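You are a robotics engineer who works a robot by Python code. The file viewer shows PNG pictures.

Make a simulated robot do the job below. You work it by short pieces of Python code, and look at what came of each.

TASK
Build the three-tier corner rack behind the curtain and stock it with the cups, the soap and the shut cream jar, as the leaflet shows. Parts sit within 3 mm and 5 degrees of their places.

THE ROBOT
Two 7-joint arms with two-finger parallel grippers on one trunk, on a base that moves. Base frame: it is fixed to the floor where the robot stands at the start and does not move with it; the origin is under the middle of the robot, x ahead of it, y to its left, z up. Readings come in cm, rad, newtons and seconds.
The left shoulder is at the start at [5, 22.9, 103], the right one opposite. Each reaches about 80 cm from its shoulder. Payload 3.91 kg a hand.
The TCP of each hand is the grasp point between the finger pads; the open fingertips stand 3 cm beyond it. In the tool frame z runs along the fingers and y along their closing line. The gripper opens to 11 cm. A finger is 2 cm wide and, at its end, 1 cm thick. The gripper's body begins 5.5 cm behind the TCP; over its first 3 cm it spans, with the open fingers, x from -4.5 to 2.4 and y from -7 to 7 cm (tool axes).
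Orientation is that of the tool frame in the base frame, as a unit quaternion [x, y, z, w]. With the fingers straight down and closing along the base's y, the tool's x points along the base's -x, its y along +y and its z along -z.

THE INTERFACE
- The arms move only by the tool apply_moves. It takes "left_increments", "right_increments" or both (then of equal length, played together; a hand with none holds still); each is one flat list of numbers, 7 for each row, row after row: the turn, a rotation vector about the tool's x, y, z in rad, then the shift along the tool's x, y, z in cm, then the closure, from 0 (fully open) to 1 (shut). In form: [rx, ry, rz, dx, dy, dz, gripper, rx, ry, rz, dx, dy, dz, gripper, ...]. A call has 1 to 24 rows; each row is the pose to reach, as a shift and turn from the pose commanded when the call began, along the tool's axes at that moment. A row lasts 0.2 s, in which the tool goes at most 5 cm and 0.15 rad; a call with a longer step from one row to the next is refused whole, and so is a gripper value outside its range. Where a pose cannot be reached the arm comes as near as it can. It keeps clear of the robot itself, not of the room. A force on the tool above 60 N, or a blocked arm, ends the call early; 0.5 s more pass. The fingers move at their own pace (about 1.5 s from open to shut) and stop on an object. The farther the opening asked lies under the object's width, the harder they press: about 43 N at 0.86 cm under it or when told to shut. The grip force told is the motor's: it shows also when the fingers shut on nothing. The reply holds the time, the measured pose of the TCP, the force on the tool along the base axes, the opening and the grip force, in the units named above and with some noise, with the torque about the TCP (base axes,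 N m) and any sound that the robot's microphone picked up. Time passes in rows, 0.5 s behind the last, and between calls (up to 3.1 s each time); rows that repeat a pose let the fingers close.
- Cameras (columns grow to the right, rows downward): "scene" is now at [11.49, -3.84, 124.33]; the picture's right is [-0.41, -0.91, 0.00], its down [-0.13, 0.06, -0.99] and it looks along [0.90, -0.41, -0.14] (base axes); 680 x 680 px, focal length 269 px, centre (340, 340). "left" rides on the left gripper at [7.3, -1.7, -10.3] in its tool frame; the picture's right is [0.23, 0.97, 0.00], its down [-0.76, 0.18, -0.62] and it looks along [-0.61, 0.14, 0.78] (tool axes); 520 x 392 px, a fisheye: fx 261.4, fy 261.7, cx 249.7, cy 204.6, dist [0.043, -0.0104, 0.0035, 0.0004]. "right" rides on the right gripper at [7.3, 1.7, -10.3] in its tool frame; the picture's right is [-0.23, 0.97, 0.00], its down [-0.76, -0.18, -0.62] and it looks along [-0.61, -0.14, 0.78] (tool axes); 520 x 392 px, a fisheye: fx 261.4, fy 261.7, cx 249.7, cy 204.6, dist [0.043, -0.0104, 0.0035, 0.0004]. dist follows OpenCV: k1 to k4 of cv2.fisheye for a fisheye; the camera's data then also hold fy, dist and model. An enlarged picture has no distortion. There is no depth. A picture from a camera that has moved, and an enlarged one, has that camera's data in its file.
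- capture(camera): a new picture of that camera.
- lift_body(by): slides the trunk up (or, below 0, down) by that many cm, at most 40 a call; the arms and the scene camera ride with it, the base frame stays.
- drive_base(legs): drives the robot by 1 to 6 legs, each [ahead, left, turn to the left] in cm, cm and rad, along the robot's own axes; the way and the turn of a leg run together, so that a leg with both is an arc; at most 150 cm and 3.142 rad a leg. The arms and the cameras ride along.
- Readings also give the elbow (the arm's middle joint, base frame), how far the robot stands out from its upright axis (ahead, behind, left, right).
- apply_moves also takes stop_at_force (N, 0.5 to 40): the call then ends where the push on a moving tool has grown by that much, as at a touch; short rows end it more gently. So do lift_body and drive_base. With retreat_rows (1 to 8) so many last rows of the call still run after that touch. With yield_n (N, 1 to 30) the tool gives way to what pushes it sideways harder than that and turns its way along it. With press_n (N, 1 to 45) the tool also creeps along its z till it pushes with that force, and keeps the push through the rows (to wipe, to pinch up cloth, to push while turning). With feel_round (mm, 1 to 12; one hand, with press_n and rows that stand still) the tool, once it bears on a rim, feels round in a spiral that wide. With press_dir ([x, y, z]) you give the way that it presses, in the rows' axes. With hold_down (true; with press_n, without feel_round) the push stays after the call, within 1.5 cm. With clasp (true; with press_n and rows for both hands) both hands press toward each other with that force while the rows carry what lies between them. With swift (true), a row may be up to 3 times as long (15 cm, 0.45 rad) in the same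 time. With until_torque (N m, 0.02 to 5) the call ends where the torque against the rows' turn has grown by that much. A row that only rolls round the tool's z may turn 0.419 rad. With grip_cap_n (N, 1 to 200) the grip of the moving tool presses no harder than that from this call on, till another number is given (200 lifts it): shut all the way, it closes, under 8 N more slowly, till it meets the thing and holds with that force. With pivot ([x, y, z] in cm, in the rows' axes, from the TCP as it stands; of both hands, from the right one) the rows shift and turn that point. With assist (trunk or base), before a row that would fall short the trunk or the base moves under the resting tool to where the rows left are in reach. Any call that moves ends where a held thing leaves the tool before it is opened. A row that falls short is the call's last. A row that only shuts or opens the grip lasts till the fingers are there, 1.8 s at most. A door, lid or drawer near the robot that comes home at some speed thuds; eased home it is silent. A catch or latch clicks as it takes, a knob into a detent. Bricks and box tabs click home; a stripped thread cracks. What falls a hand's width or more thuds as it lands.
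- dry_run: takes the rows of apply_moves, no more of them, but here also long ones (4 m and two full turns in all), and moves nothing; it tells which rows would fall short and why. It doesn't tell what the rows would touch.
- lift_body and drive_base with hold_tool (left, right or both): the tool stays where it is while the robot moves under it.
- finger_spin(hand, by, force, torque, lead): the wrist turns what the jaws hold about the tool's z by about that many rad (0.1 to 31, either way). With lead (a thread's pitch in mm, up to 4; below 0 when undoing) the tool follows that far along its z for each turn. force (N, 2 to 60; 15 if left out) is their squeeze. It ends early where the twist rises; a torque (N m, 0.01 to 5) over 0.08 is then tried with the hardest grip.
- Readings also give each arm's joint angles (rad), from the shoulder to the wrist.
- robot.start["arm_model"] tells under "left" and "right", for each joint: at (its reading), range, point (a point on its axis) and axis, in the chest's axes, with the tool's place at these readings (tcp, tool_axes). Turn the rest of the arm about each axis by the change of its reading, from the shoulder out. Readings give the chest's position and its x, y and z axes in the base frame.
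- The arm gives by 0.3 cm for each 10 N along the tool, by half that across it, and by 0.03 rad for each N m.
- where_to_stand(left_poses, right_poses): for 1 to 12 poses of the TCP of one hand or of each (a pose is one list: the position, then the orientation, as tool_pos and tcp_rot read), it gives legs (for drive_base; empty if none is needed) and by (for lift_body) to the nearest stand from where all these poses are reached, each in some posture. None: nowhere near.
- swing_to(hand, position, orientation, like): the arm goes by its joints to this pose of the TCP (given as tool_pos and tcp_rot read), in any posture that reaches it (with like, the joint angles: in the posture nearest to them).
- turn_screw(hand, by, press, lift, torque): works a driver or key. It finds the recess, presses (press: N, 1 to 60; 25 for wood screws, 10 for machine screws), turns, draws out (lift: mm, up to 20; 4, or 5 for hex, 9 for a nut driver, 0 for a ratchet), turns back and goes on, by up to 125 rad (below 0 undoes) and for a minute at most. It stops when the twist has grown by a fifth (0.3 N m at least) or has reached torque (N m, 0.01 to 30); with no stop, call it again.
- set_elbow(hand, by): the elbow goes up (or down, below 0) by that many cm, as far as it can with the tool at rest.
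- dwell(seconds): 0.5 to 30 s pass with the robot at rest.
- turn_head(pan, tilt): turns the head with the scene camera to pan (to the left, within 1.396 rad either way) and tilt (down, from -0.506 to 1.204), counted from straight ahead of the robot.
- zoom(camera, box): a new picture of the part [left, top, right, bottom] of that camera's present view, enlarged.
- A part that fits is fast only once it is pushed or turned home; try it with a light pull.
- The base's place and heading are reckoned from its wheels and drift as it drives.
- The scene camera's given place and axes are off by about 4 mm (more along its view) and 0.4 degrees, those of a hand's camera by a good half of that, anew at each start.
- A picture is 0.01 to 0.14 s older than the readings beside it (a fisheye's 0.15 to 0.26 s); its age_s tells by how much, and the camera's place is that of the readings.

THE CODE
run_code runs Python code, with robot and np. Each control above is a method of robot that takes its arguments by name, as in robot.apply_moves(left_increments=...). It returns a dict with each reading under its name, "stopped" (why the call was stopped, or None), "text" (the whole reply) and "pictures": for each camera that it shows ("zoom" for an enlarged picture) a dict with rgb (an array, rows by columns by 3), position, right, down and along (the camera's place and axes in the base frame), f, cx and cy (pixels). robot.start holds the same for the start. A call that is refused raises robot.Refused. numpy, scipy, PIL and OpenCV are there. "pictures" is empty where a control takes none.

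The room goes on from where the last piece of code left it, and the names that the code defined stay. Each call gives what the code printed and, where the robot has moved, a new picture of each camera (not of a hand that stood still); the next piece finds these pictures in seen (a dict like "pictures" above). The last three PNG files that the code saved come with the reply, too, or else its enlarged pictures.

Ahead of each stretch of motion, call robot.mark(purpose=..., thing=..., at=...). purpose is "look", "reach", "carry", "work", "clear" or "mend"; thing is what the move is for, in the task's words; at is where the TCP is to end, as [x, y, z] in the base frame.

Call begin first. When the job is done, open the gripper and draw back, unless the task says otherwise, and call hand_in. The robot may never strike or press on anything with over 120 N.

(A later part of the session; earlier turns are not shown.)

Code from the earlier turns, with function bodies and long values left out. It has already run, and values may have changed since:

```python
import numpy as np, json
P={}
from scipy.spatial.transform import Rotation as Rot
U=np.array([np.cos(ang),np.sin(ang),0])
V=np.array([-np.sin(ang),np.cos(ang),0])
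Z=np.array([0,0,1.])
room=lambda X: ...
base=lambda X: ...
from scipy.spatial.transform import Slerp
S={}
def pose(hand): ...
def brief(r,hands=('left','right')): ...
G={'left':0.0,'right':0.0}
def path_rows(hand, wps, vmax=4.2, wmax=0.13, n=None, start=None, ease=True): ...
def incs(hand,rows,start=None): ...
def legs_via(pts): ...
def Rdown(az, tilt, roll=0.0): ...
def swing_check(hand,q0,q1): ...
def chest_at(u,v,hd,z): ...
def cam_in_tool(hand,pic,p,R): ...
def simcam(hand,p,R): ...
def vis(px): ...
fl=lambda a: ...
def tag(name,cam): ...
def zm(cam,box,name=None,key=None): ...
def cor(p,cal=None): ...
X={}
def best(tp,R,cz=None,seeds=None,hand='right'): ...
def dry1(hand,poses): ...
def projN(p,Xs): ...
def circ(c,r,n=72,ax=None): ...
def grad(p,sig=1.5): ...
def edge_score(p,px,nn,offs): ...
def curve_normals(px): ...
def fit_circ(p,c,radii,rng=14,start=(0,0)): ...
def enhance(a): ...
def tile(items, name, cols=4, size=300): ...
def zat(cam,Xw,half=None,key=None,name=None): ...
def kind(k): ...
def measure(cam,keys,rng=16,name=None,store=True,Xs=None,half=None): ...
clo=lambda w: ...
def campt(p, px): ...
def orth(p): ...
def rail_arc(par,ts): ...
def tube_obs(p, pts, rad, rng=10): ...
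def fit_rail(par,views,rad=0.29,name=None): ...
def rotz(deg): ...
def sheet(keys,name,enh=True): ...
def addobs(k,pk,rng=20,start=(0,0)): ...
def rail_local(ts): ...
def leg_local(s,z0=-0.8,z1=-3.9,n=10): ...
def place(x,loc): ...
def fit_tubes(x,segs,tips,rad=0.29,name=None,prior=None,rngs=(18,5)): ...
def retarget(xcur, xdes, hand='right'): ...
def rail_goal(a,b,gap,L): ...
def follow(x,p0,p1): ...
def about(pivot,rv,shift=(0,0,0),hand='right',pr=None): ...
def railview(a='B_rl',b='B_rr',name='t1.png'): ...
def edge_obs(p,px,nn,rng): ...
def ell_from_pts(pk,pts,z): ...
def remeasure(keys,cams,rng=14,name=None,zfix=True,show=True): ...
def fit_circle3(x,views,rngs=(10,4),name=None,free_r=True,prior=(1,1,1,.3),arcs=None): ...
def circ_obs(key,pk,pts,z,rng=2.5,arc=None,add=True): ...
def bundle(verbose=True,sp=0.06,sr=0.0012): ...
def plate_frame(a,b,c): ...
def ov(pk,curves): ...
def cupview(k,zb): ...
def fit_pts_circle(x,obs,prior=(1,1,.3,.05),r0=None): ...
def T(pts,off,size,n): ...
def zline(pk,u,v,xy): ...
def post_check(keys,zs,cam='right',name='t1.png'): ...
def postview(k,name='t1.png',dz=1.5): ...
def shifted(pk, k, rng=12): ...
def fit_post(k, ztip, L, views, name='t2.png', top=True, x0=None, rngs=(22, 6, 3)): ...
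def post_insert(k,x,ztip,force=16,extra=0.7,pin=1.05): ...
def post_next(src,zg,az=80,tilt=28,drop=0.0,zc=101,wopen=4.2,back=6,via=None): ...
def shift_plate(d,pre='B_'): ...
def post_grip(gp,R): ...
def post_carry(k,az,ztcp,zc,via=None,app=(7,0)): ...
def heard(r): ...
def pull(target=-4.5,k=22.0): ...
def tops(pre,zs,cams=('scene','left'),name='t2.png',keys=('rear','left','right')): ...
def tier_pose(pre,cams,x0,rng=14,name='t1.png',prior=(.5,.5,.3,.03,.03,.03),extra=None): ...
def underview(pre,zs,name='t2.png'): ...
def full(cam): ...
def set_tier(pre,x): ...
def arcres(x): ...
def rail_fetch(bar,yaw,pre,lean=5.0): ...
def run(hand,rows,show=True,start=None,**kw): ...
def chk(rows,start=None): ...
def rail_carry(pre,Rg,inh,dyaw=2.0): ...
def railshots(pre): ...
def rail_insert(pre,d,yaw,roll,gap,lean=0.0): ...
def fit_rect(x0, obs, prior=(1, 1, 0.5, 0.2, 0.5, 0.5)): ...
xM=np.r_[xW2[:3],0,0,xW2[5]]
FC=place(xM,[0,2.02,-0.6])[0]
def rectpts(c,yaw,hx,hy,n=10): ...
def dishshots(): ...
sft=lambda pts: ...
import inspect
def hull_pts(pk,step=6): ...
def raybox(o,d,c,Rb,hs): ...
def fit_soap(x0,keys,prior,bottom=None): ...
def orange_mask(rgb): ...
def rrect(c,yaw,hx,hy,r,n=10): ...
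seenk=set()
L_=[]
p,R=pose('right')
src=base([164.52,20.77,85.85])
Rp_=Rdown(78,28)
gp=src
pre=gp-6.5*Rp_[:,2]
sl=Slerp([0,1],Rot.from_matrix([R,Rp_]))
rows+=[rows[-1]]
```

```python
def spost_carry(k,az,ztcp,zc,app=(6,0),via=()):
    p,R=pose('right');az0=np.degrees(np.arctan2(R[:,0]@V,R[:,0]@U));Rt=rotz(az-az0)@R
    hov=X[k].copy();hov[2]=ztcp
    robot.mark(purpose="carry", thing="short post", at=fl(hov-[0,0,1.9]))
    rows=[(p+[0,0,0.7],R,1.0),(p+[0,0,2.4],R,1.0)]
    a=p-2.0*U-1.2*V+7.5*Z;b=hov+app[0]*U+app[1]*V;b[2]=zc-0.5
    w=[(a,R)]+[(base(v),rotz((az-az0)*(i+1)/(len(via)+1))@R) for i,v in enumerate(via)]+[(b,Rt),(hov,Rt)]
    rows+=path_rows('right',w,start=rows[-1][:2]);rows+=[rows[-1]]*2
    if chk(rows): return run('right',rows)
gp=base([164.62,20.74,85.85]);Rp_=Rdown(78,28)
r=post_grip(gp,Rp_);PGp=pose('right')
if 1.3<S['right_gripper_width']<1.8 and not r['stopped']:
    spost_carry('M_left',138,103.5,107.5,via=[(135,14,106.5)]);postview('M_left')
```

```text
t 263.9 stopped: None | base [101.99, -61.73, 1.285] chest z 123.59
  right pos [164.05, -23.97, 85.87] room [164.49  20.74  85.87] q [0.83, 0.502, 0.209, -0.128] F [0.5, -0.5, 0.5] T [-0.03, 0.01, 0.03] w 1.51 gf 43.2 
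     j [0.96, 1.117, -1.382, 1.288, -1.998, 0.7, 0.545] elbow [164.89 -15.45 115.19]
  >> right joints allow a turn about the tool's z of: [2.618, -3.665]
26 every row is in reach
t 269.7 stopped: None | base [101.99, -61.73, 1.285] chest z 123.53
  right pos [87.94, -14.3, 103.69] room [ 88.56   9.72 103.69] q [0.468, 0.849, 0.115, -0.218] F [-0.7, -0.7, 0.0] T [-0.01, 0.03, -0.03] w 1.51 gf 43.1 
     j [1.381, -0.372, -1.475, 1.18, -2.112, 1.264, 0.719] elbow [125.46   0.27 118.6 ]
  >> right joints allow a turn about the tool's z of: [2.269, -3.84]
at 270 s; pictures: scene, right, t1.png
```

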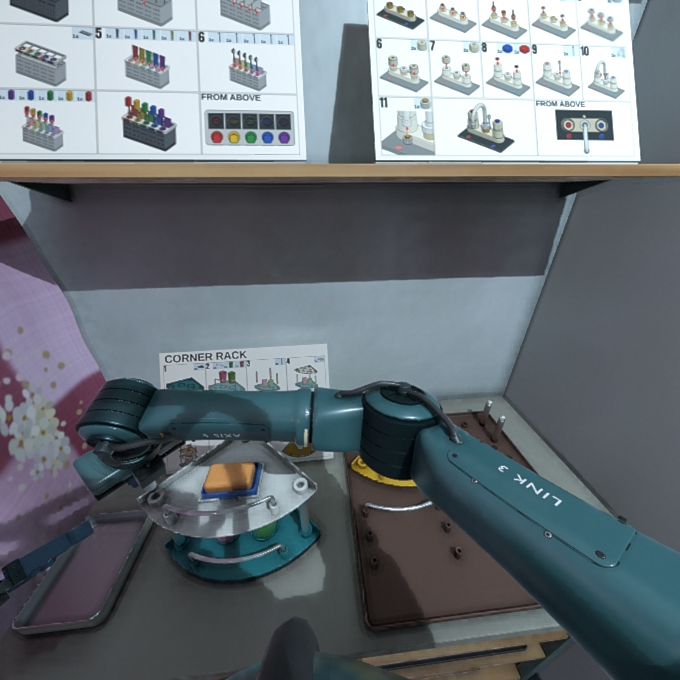

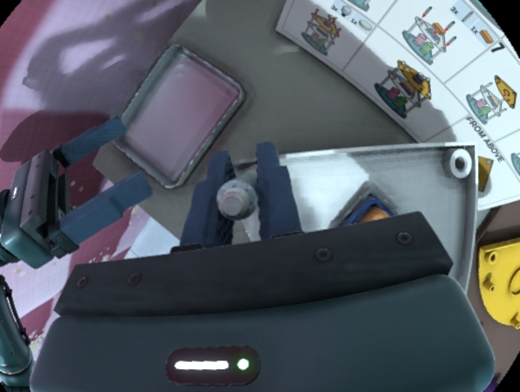

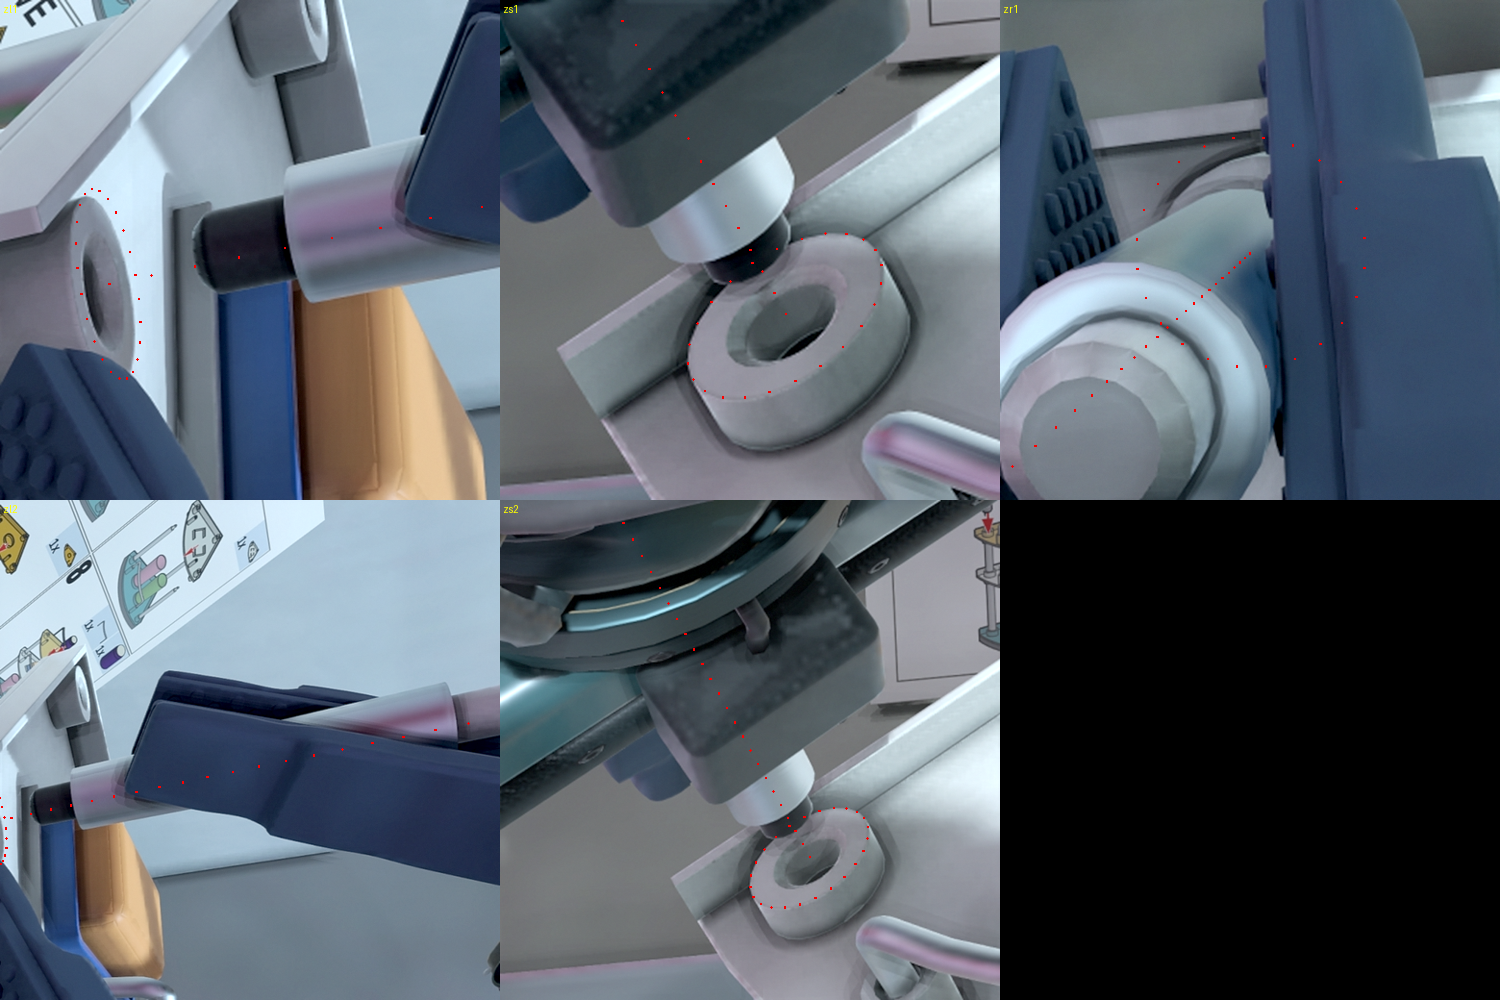

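```python
k='M_left';print(shifted('zl1',k),shifted('zs1',k))
ztip=S['right_tool_pos'][2]-5.57
x=fit_post(k,ztip,8.2,[('zl1s',1.15,2.1),('zs1s',1.2,1.7)],x0=[*room(pose('right')[0])[:2],0,0.],rngs=(25,8,4))
```

```text
(array([-6.2,  7.8]), np.float64(0.6515338887241323)) (array([0.2, 1.8]), np.float64(0.6120238774750718))
tip [88.23  9.78] socket [88.41  9.64] off [-0.18  0.14] lean deg [2.32 0.06] top [ 88.6    9.76 106.32] cost 1.4
at 270 s; pictures: t2.png
```

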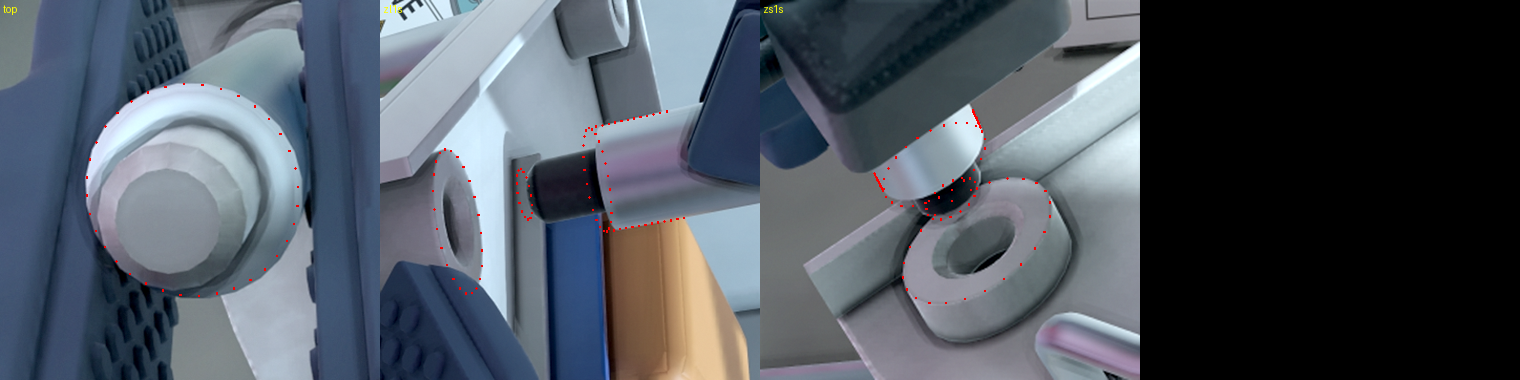

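```python
x1=x.copy();x1[2:]*=0.7
r=post_insert(k,x1,ztip+0.1);print(heard(r));postview(k,dz=0.8)
```

```text
seat at TCP z 101.48 xy [88.59  9.57]
t 271.8 stopped: None | base [101.99, -61.73, 1.283] chest z 123.44
  right pos [87.85, -14.57, 101.45] room [ 88.55   9.44 101.45] q [0.467, 0.851, 0.121, -0.208] F [2.2, -2.3, 8.6] T [-0.01, 0.24, 0.0] w 1.51 gf 43.0 
     j [1.351, -0.386, -1.518, 1.154, -2.133, 1.243, 0.721] elbow [124.7   -0.16 117.44]
  >> right joints allow a turn about the tool's z of: [2.269, -3.84]
  >> heard: snap
['heard: snap']
at 272 s; pictures: scene, right, t1.png
```

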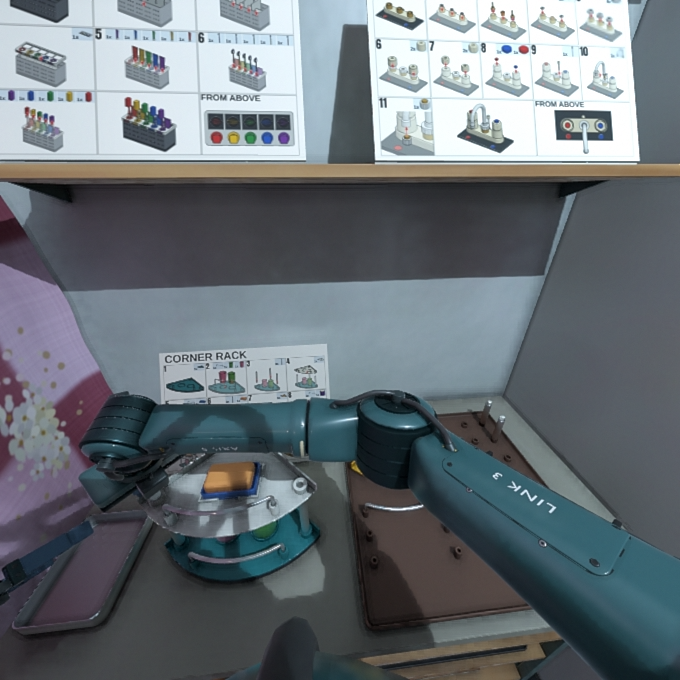

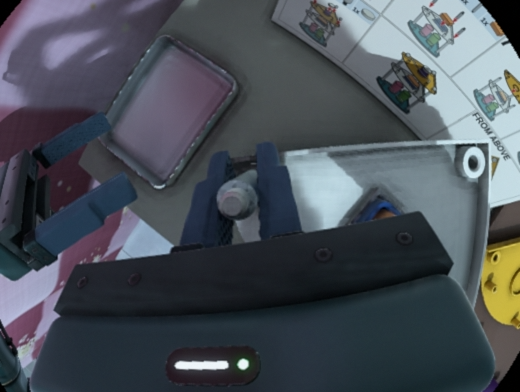

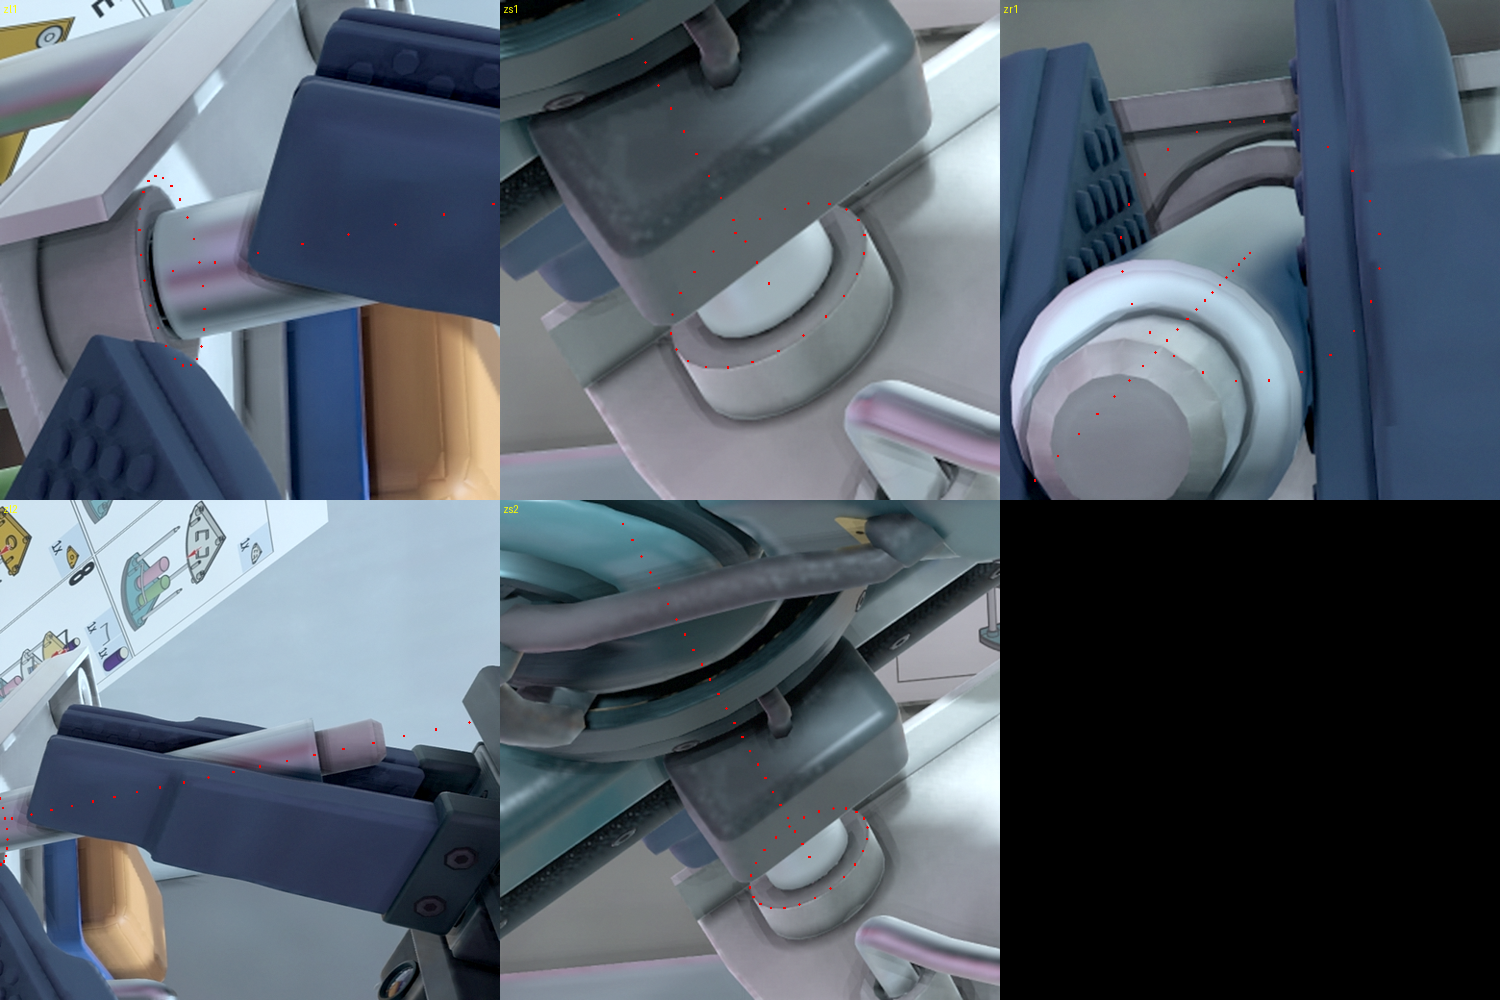

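```python
def spost_next(src,az=78,tilt=28,back=6.5,via=((128,15,106),),wopen=4.2,thing="short post"):
    p,R=pose('right');F=np.array(S['right_force'])
    robot.mark(purpose="clear", thing="short post", at=fl(p-back*R[:,2]))
    p1=p+np.array([F[0]/45,F[1]/45,F[2]/24])*0.9
    rows=[(p1,R,1.0),(p1,R,clo(wopen))];G['right']=clo(wopen)
    b=p1-back*R[:,2]+[0,0,1.0]
    rows+=path_rows('right',[(b,R,clo(wopen))],vmax=3.3,ease=False,start=(p1,R));n0=len(rows)
    Rp_=Rdown(az,tilt);gp=src.copy();pre=gp-6.5*Rp_[:,2];sl=Slerp([0,1],Rot.from_matrix([R,Rp_]))
    w=[(base(v),sl((i+1)/(len(via)+1)).as_matrix()) for i,v in enumerate(via)]+[(pre+[0,0,2.5]-5*U-V,Rp_),(pre,Rp_)]
    rows+=path_rows('right',w,start=rows[-1][:2]);rows+=[rows[-1]]
    if chk(rows):
        r=run('right',rows[:n0+2],show=False)
        if r['stopped']: brief(r);return gp,Rp_
        robot.mark(purpose="reach", thing=thing, at=fl(gp));run('right',rows[n0+2:],start=rows[n0+1][:2])
    return gp,Rp_
gp,Rp_=spost_next(base([164.72,26.72,85.85]),via=((124,14,107),))
o=post_check(['S2','S3'],[88.5]*2)
```

```text
27 every row is in reach
t 278.3 stopped: None | base [101.99, -61.73, 1.285] chest z 123.54
  right pos [164.53, -20.75, 91.73] room [164.09  23.97  91.73] q [0.828, 0.507, 0.208, -0.123] F [0.1, -0.1, -0.3] T [0.0, -0.02, -0.03] w 4.2 gf 0.1 
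     j [1.091, 1.087, -1.344, 1.262, -1.944, 0.866, 0.459] elbow [164.57 -13.55 116.15]
  >> right joints allow a turn about the tool's z of: [2.618, -3.491]
S2 [164.61  26.75  88.5 ] -> [164.67  26.77  88.5 ] 0.6
S3 [164.78  32.71  88.5 ] -> [164.82  32.86  88.5 ] 0.94
at 278 s; pictures: scene, right, t1.png
```

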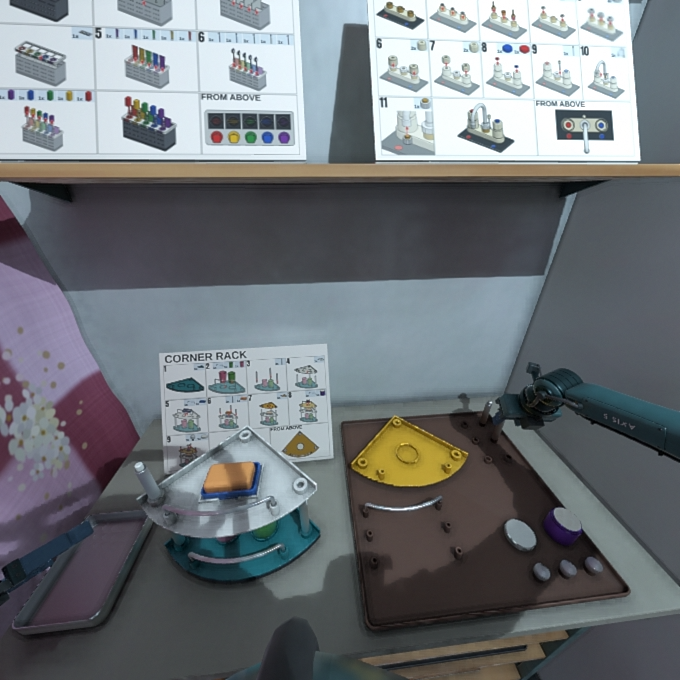

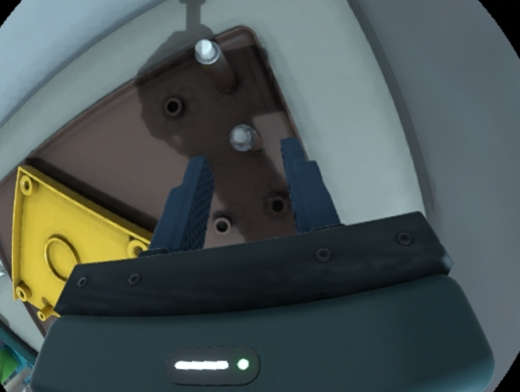

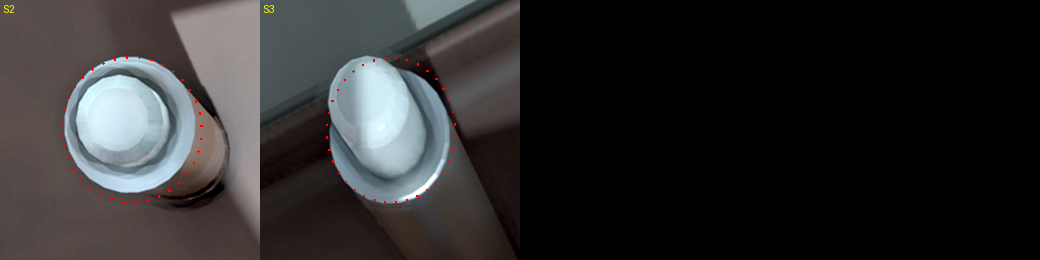

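```python
gp=base([164.74,26.8,85.85])
r=post_grip(gp,Rp_);PGp=pose('right')
if 1.3<S['right_gripper_width']<1.8 and not r['stopped']:
    spost_carry('M_rear',125,103.45,107.0,app=(7,-2.5),via=[(135,20,105)]);postview('M_rear')
```

```text
t 280.3 stopped: None | base [101.99, -61.73, 1.285] chest z 123.54
  right pos [165.74, -18.1, 85.88] room [164.55  26.85  85.88] q [0.831, 0.503, 0.207, -0.121] F [0.5, -0.4, 0.1] T [0.0, -0.01, -0.03] w 1.5 gf 42.7 
     j [1.035, 0.895, -1.339, 0.939, -1.887, 0.754, 0.318] elbow [161.21  -9.94 113.23]
  >> right joints allow a turn about the tool's z of: [2.793, -3.316]
23 every row is in reach
t 285.1 stopped: None | base [101.99, -61.73, 1.285] chest z 123.3
  right pos [103.01, -6.46, 103.64] room [100.99  21.3  103.64] q [0.561, 0.792, 0.141, -0.198] F [0.1, 0.6, -0.5] T [0.0, -0.03, -0.01] w 1.49 gf 42.7 
     j [1.405, -0.079, -1.436, 1.211, -2.08, 1.26, 0.681] elbow [133.93   2.68 118.32]
  >> right joints allow a turn about the tool's z of: [2.618, -3.665]
at 285 s; pictures: scene, right, t1.png
```

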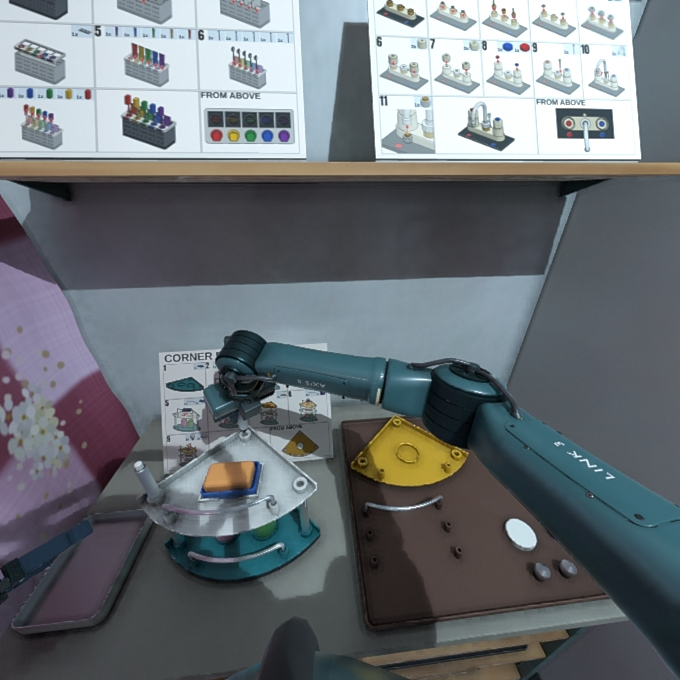

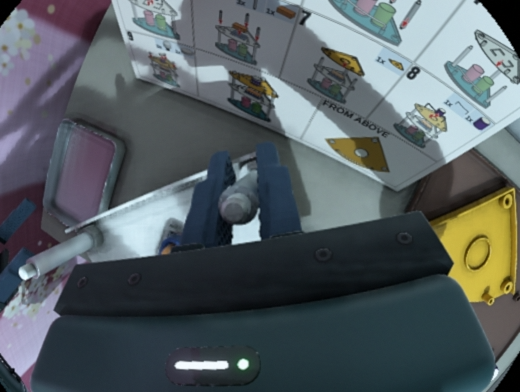

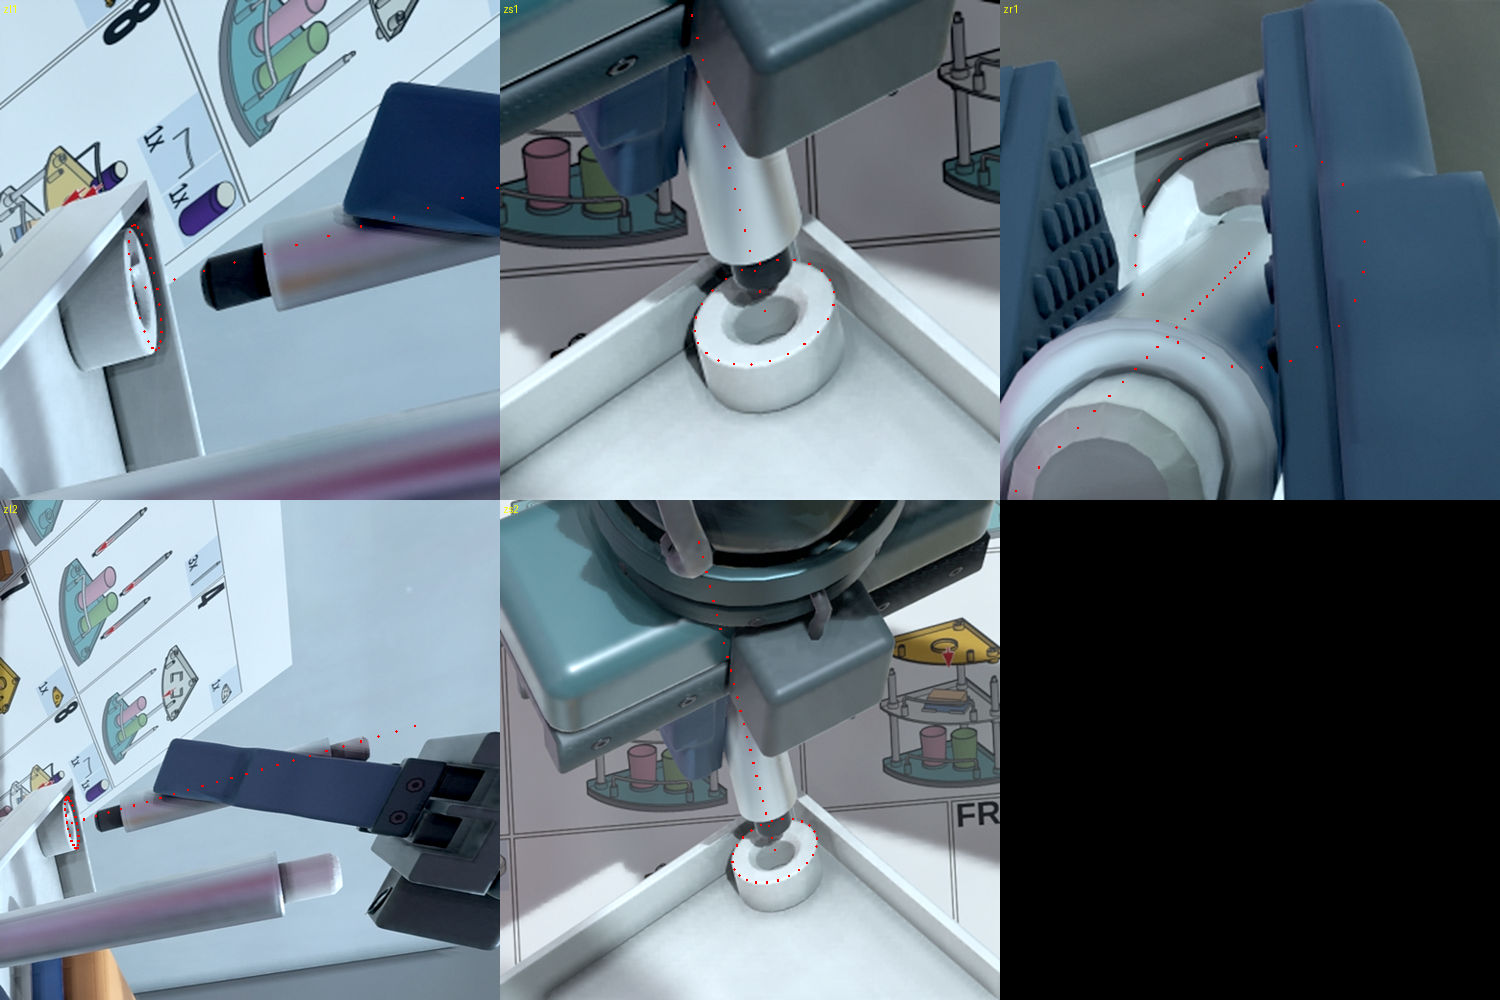

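```python
k='M_rear';print(shifted('zl1',k),shifted('zs1',k))
ztip=S['right_tool_pos'][2]-5.57
x=fit_post(k,ztip,8.2,[('zl1s',1.15,2.3),('zs1s',1.3,3.2)],x0=[101.0,21.2,0,0.],rngs=(20,8,4))
```

```text
(array([-5.4,  3.8]), np.float64(0.9999626532192815)) (array([-0.4,  2.8]), np.float64(0.7747663370967772))
tip [101.   21.2] socket [100.79  21.35] off [ 0.21 -0.15] lean deg [ 0.33 -0.52] top [101.06  21.11 106.27] cost 0.4
at 285 s; pictures: t2.png
```

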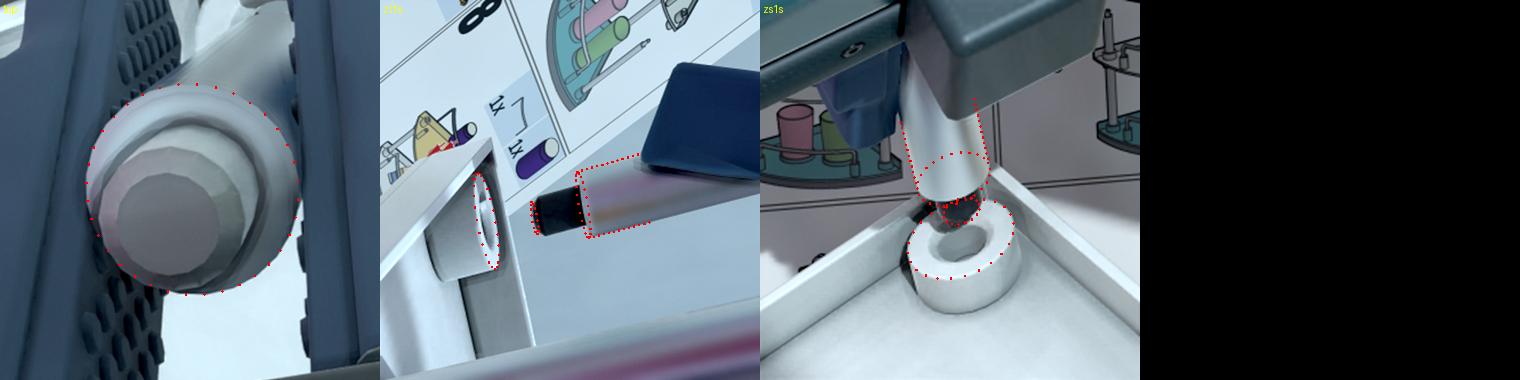

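```python
r=post_insert(k,x,ztip+0.03);print(heard(r));postview(k,dz=0.8)
```

```text
seat at TCP z 101.54 xy [100.74  21.5 ]
t 287.3 stopped: None | base [101.99, -61.73, 1.283] chest z 123.36
  right pos [102.84, -6.42, 101.53] room [100.82  21.3  101.53] q [0.56, 0.793, 0.139, -0.193] F [0.4, -1.2, 6.3] T [-0.08, -0.01, 0.0] w 1.49 gf 43.5 
     j [1.374, -0.096, -1.459, 1.171, -2.096, 1.229, 0.67] elbow [133.47   2.47 117.32]
  >> right joints allow a turn about the tool's z of: [2.618, -3.665]
  >> heard: snap
['heard: snap']
at 287 s; pictures: scene, right, t1.png
```

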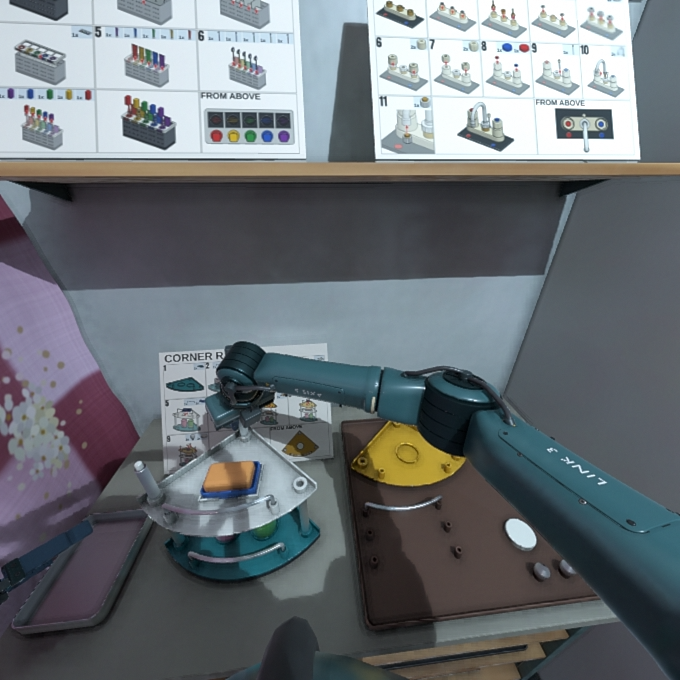

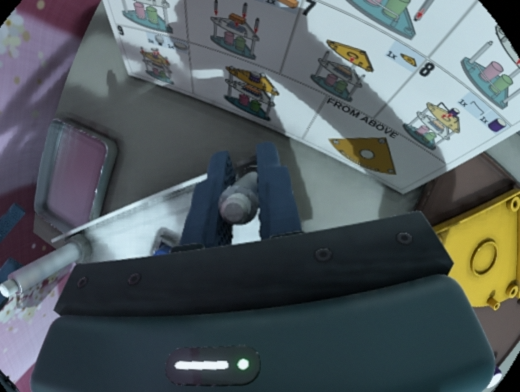

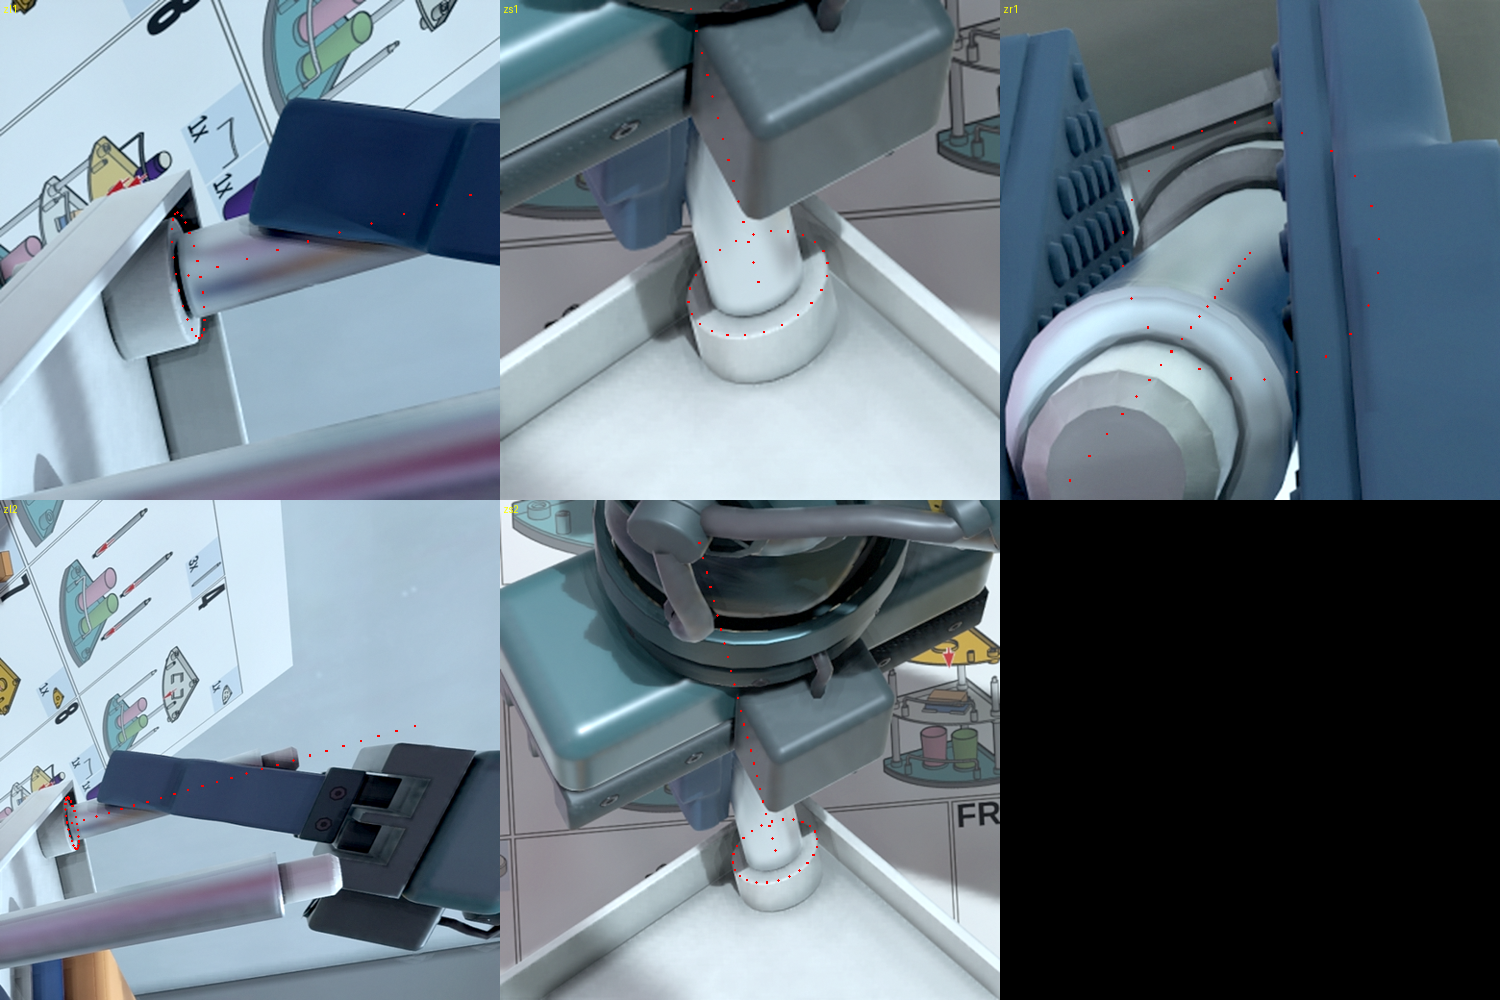

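```python
src=base([164.9,32.84,85.85])
for az,t in((78,28),(72,32),(70,36)):
    Rq=Rdown(az,t);print(az,t,robot.dry_run(right_increments=incs('right',[(base([135,20,106]),Rq,0.6),(src-6.5*Rq[:,2],Rq,0.6),(src,Rq,0.6),(src+0.8*V,Rq,0.6)]))['text'])
```

```text
78 28 right hand would fall short: row 4 (row 4: the arm is stretched; short by 1.0 cm and 0.0 rad; the last pose is in reach with the trunk moved by -5.0 cm; with assist the robot looks for a place from which the rows are in reach)
72 32 every row is in reach
70 36 every row is in reach
at 287 s; pictures: scene
```

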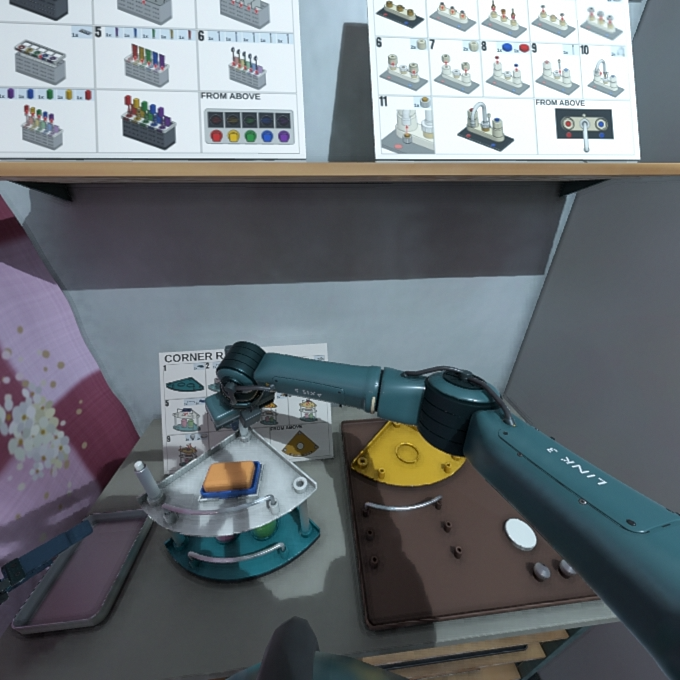

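```python
gp,Rp_=spost_next(src,az=72,tilt=34,via=((128,21,105.5),))
o=post_check(['S3'],[88.5])
ot=tops('M_',104.2,keys=('rear','left'))
```

```text
24 every row is in reach
t 293.2 stopped: None | base [101.99, -61.73, 1.285] chest z 123.37
  right pos [165.7, -15.45, 90.96] room [163.8   29.39  90.96] q [0.842, 0.454, 0.258, -0.138] F [0.9, -0.1, 0.6] T [0.01, -0.01, -0.02] w 4.16 gf 0.1 
     j [1.127, 0.922, -1.374, 1.051, -2.056, 0.778, 0.595] elbow [161.57  -9.56 115.1 ]
  >> right joints allow a turn about the tool's z of: [2.618, -3.665]
S3 [164.78  32.71  88.5 ] -> [164.92  32.71  88.5 ] 0.67
rear [100.79  21.35 104.2 ] [array([100.79,  21.25]), array([138.19,  46.62])] tri [100.78  21.3  104.08] [0.06, 0.06]
left [ 88.41   9.64 104.2 ] [array([88.44,  9.59]), array([112.93,  22.34])] tri [ 88.42   9.58 104.09] [0.08, 0.08]
at 293 s; pictures: scene, right, t1.png, t2.png
```

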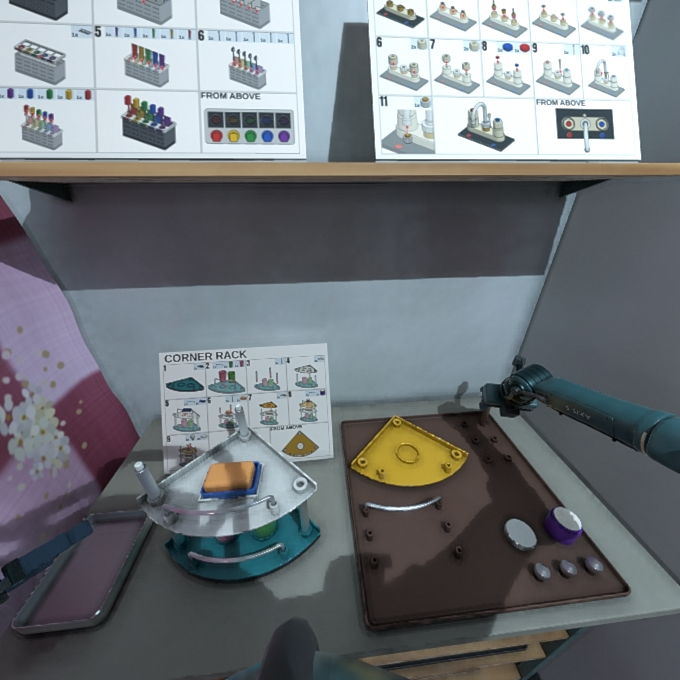

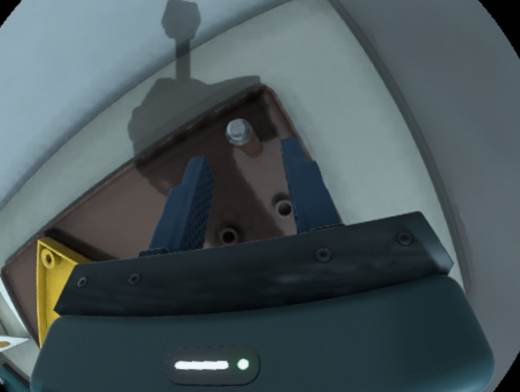

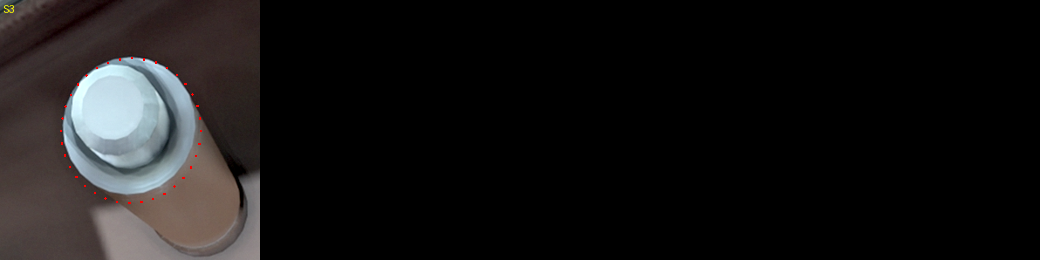

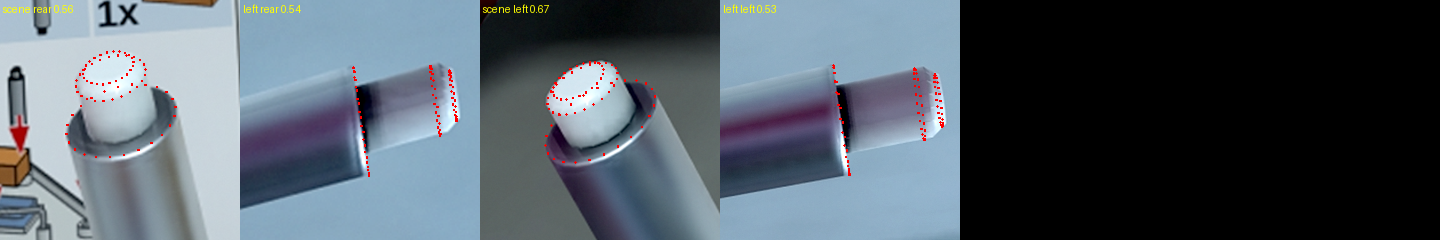

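```python
gp=base([165.0,32.75,85.85])
r=post_grip(gp,Rp_);PGp=pose('right')
if 1.3<S['right_gripper_width']<1.8 and not r['stopped']:
    spost_carry('M_right',178,103.45,106.0,app=(6,0.5),via=[(141,19,102.5)]);postview('M_right')
```

```text
t 295.1 stopped: None | base [101.99, -61.73, 1.285] chest z 123.37
  right pos [167.66, -12.49, 85.96] room [164.9   32.77  85.96] q [0.844, 0.451, 0.257, -0.137] F [-1.3, 0.7, 0.4] T [0.07, 0.07, -0.02] w 1.48 gf 42.5 
     j [1.098, 0.658, -1.323, 0.555, -1.888, 0.654, 0.279] elbow [155.83  -4.85 112.02]
  >> right joints allow a turn about the tool's z of: [2.793, -3.316]
23 every row is in reach
t 299.8 stopped: None | base [101.99, -61.73, 1.285] chest z 123.5
  right pos [110.74, -21.44, 103.45] room [112.44   8.93 103.45] q [0.146, 0.946, 0.046, -0.286] F [-0.2, -0.2, -0.8] T [0.0, 0.0, -0.01] w 1.48 gf 42.9 
     j [1.318, 0.504, -1.419, 1.873, -1.646, 1.086, -0.237] elbow [151.19  -0.87 116.9 ]
  >> right joints allow a turn about the tool's z of: [3.316, -2.618]
at 300 s; pictures: scene, right, t1.png
```

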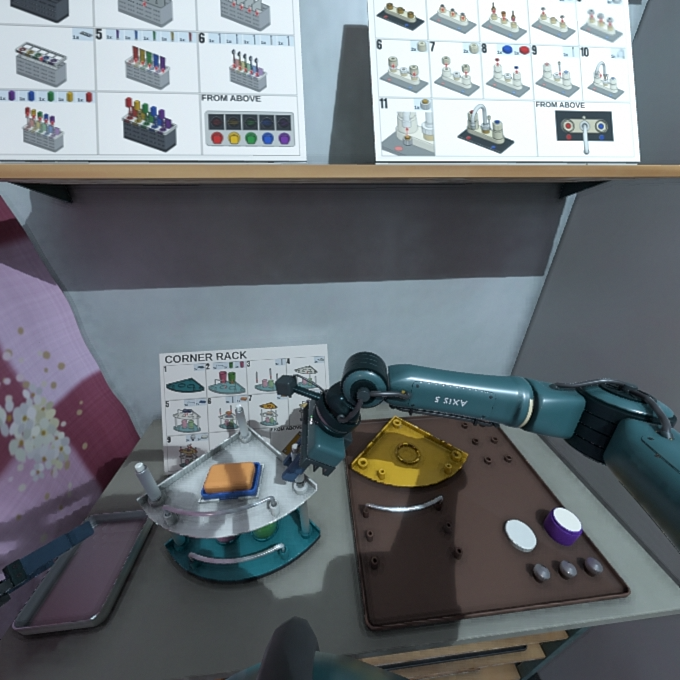

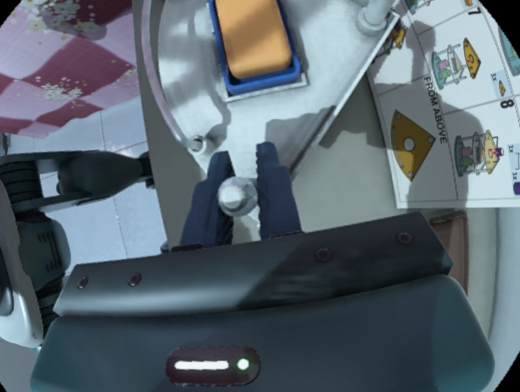

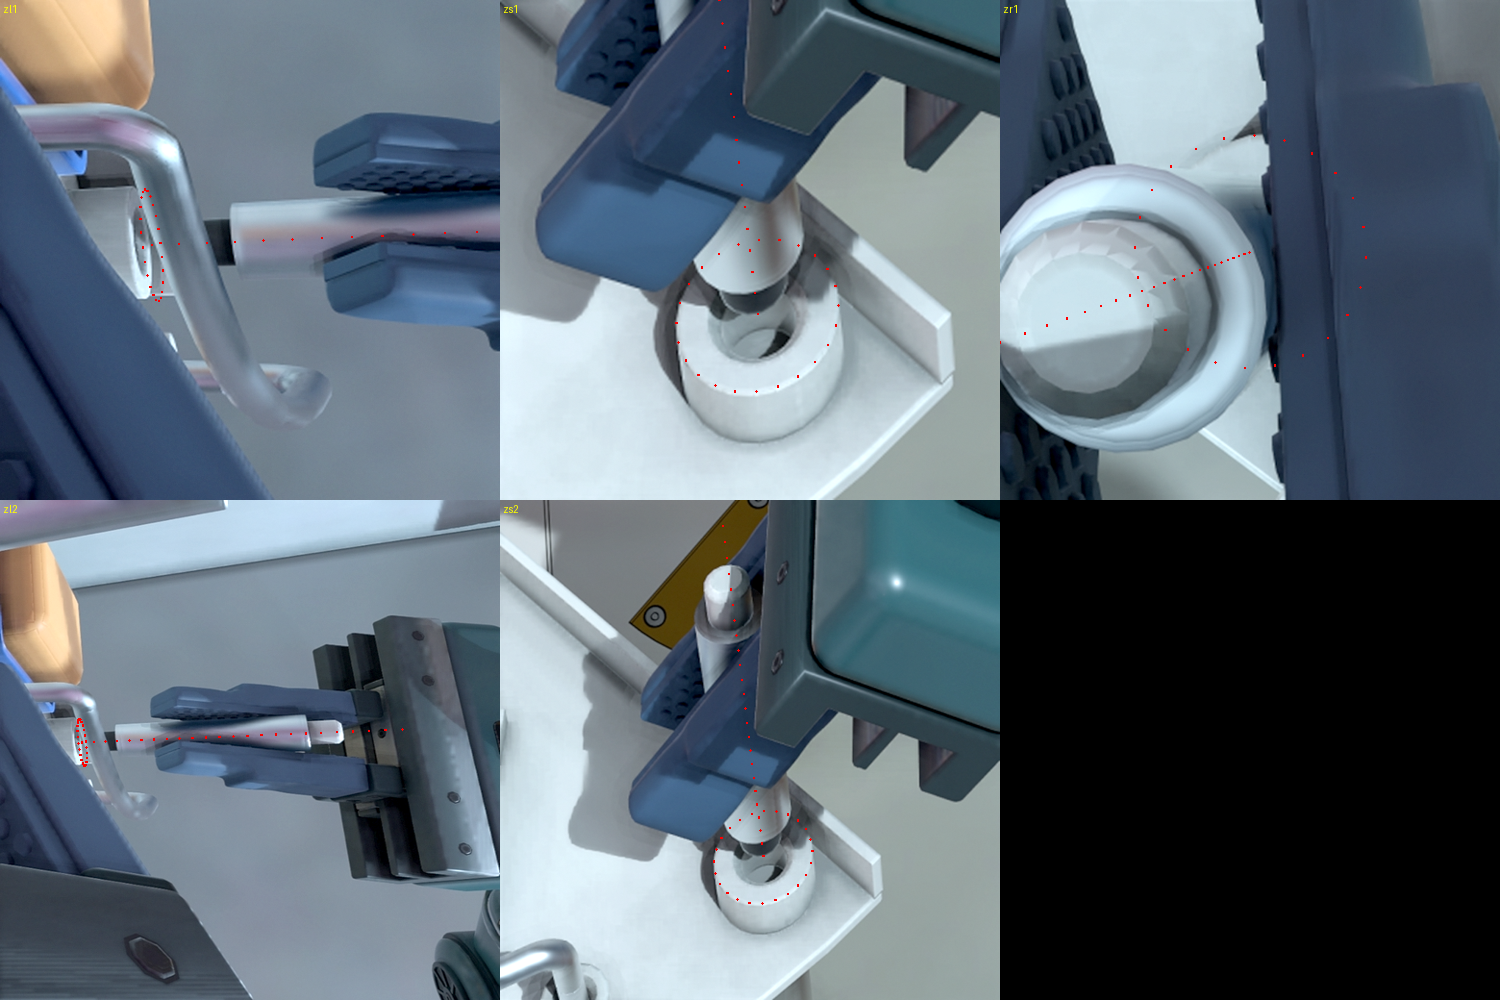

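```python
k='M_right';print(shifted('zl1',k),shifted('zs1',k))
ztip=S['right_tool_pos'][2]-5.7
x=fit_post(k,ztip,8.15,[('zl1s',1.2,2.2),('zs1s',1.1,1.5)],x0=[112.45,9.0,0,0.],rngs=(10,6,4))
```

```text
(array([-12.2,  -2.6]), np.float64(0.8168091599709176)) (array([-0.4,  3.4]), np.float64(0.5582406817622152))
tip [112.5    8.87] socket [112.5    8.98] off [-0.   -0.11] lean deg [0.23 1.53] top [112.53   9.14 105.9 ] cost 1.2
at 300 s; pictures: t2.png
```

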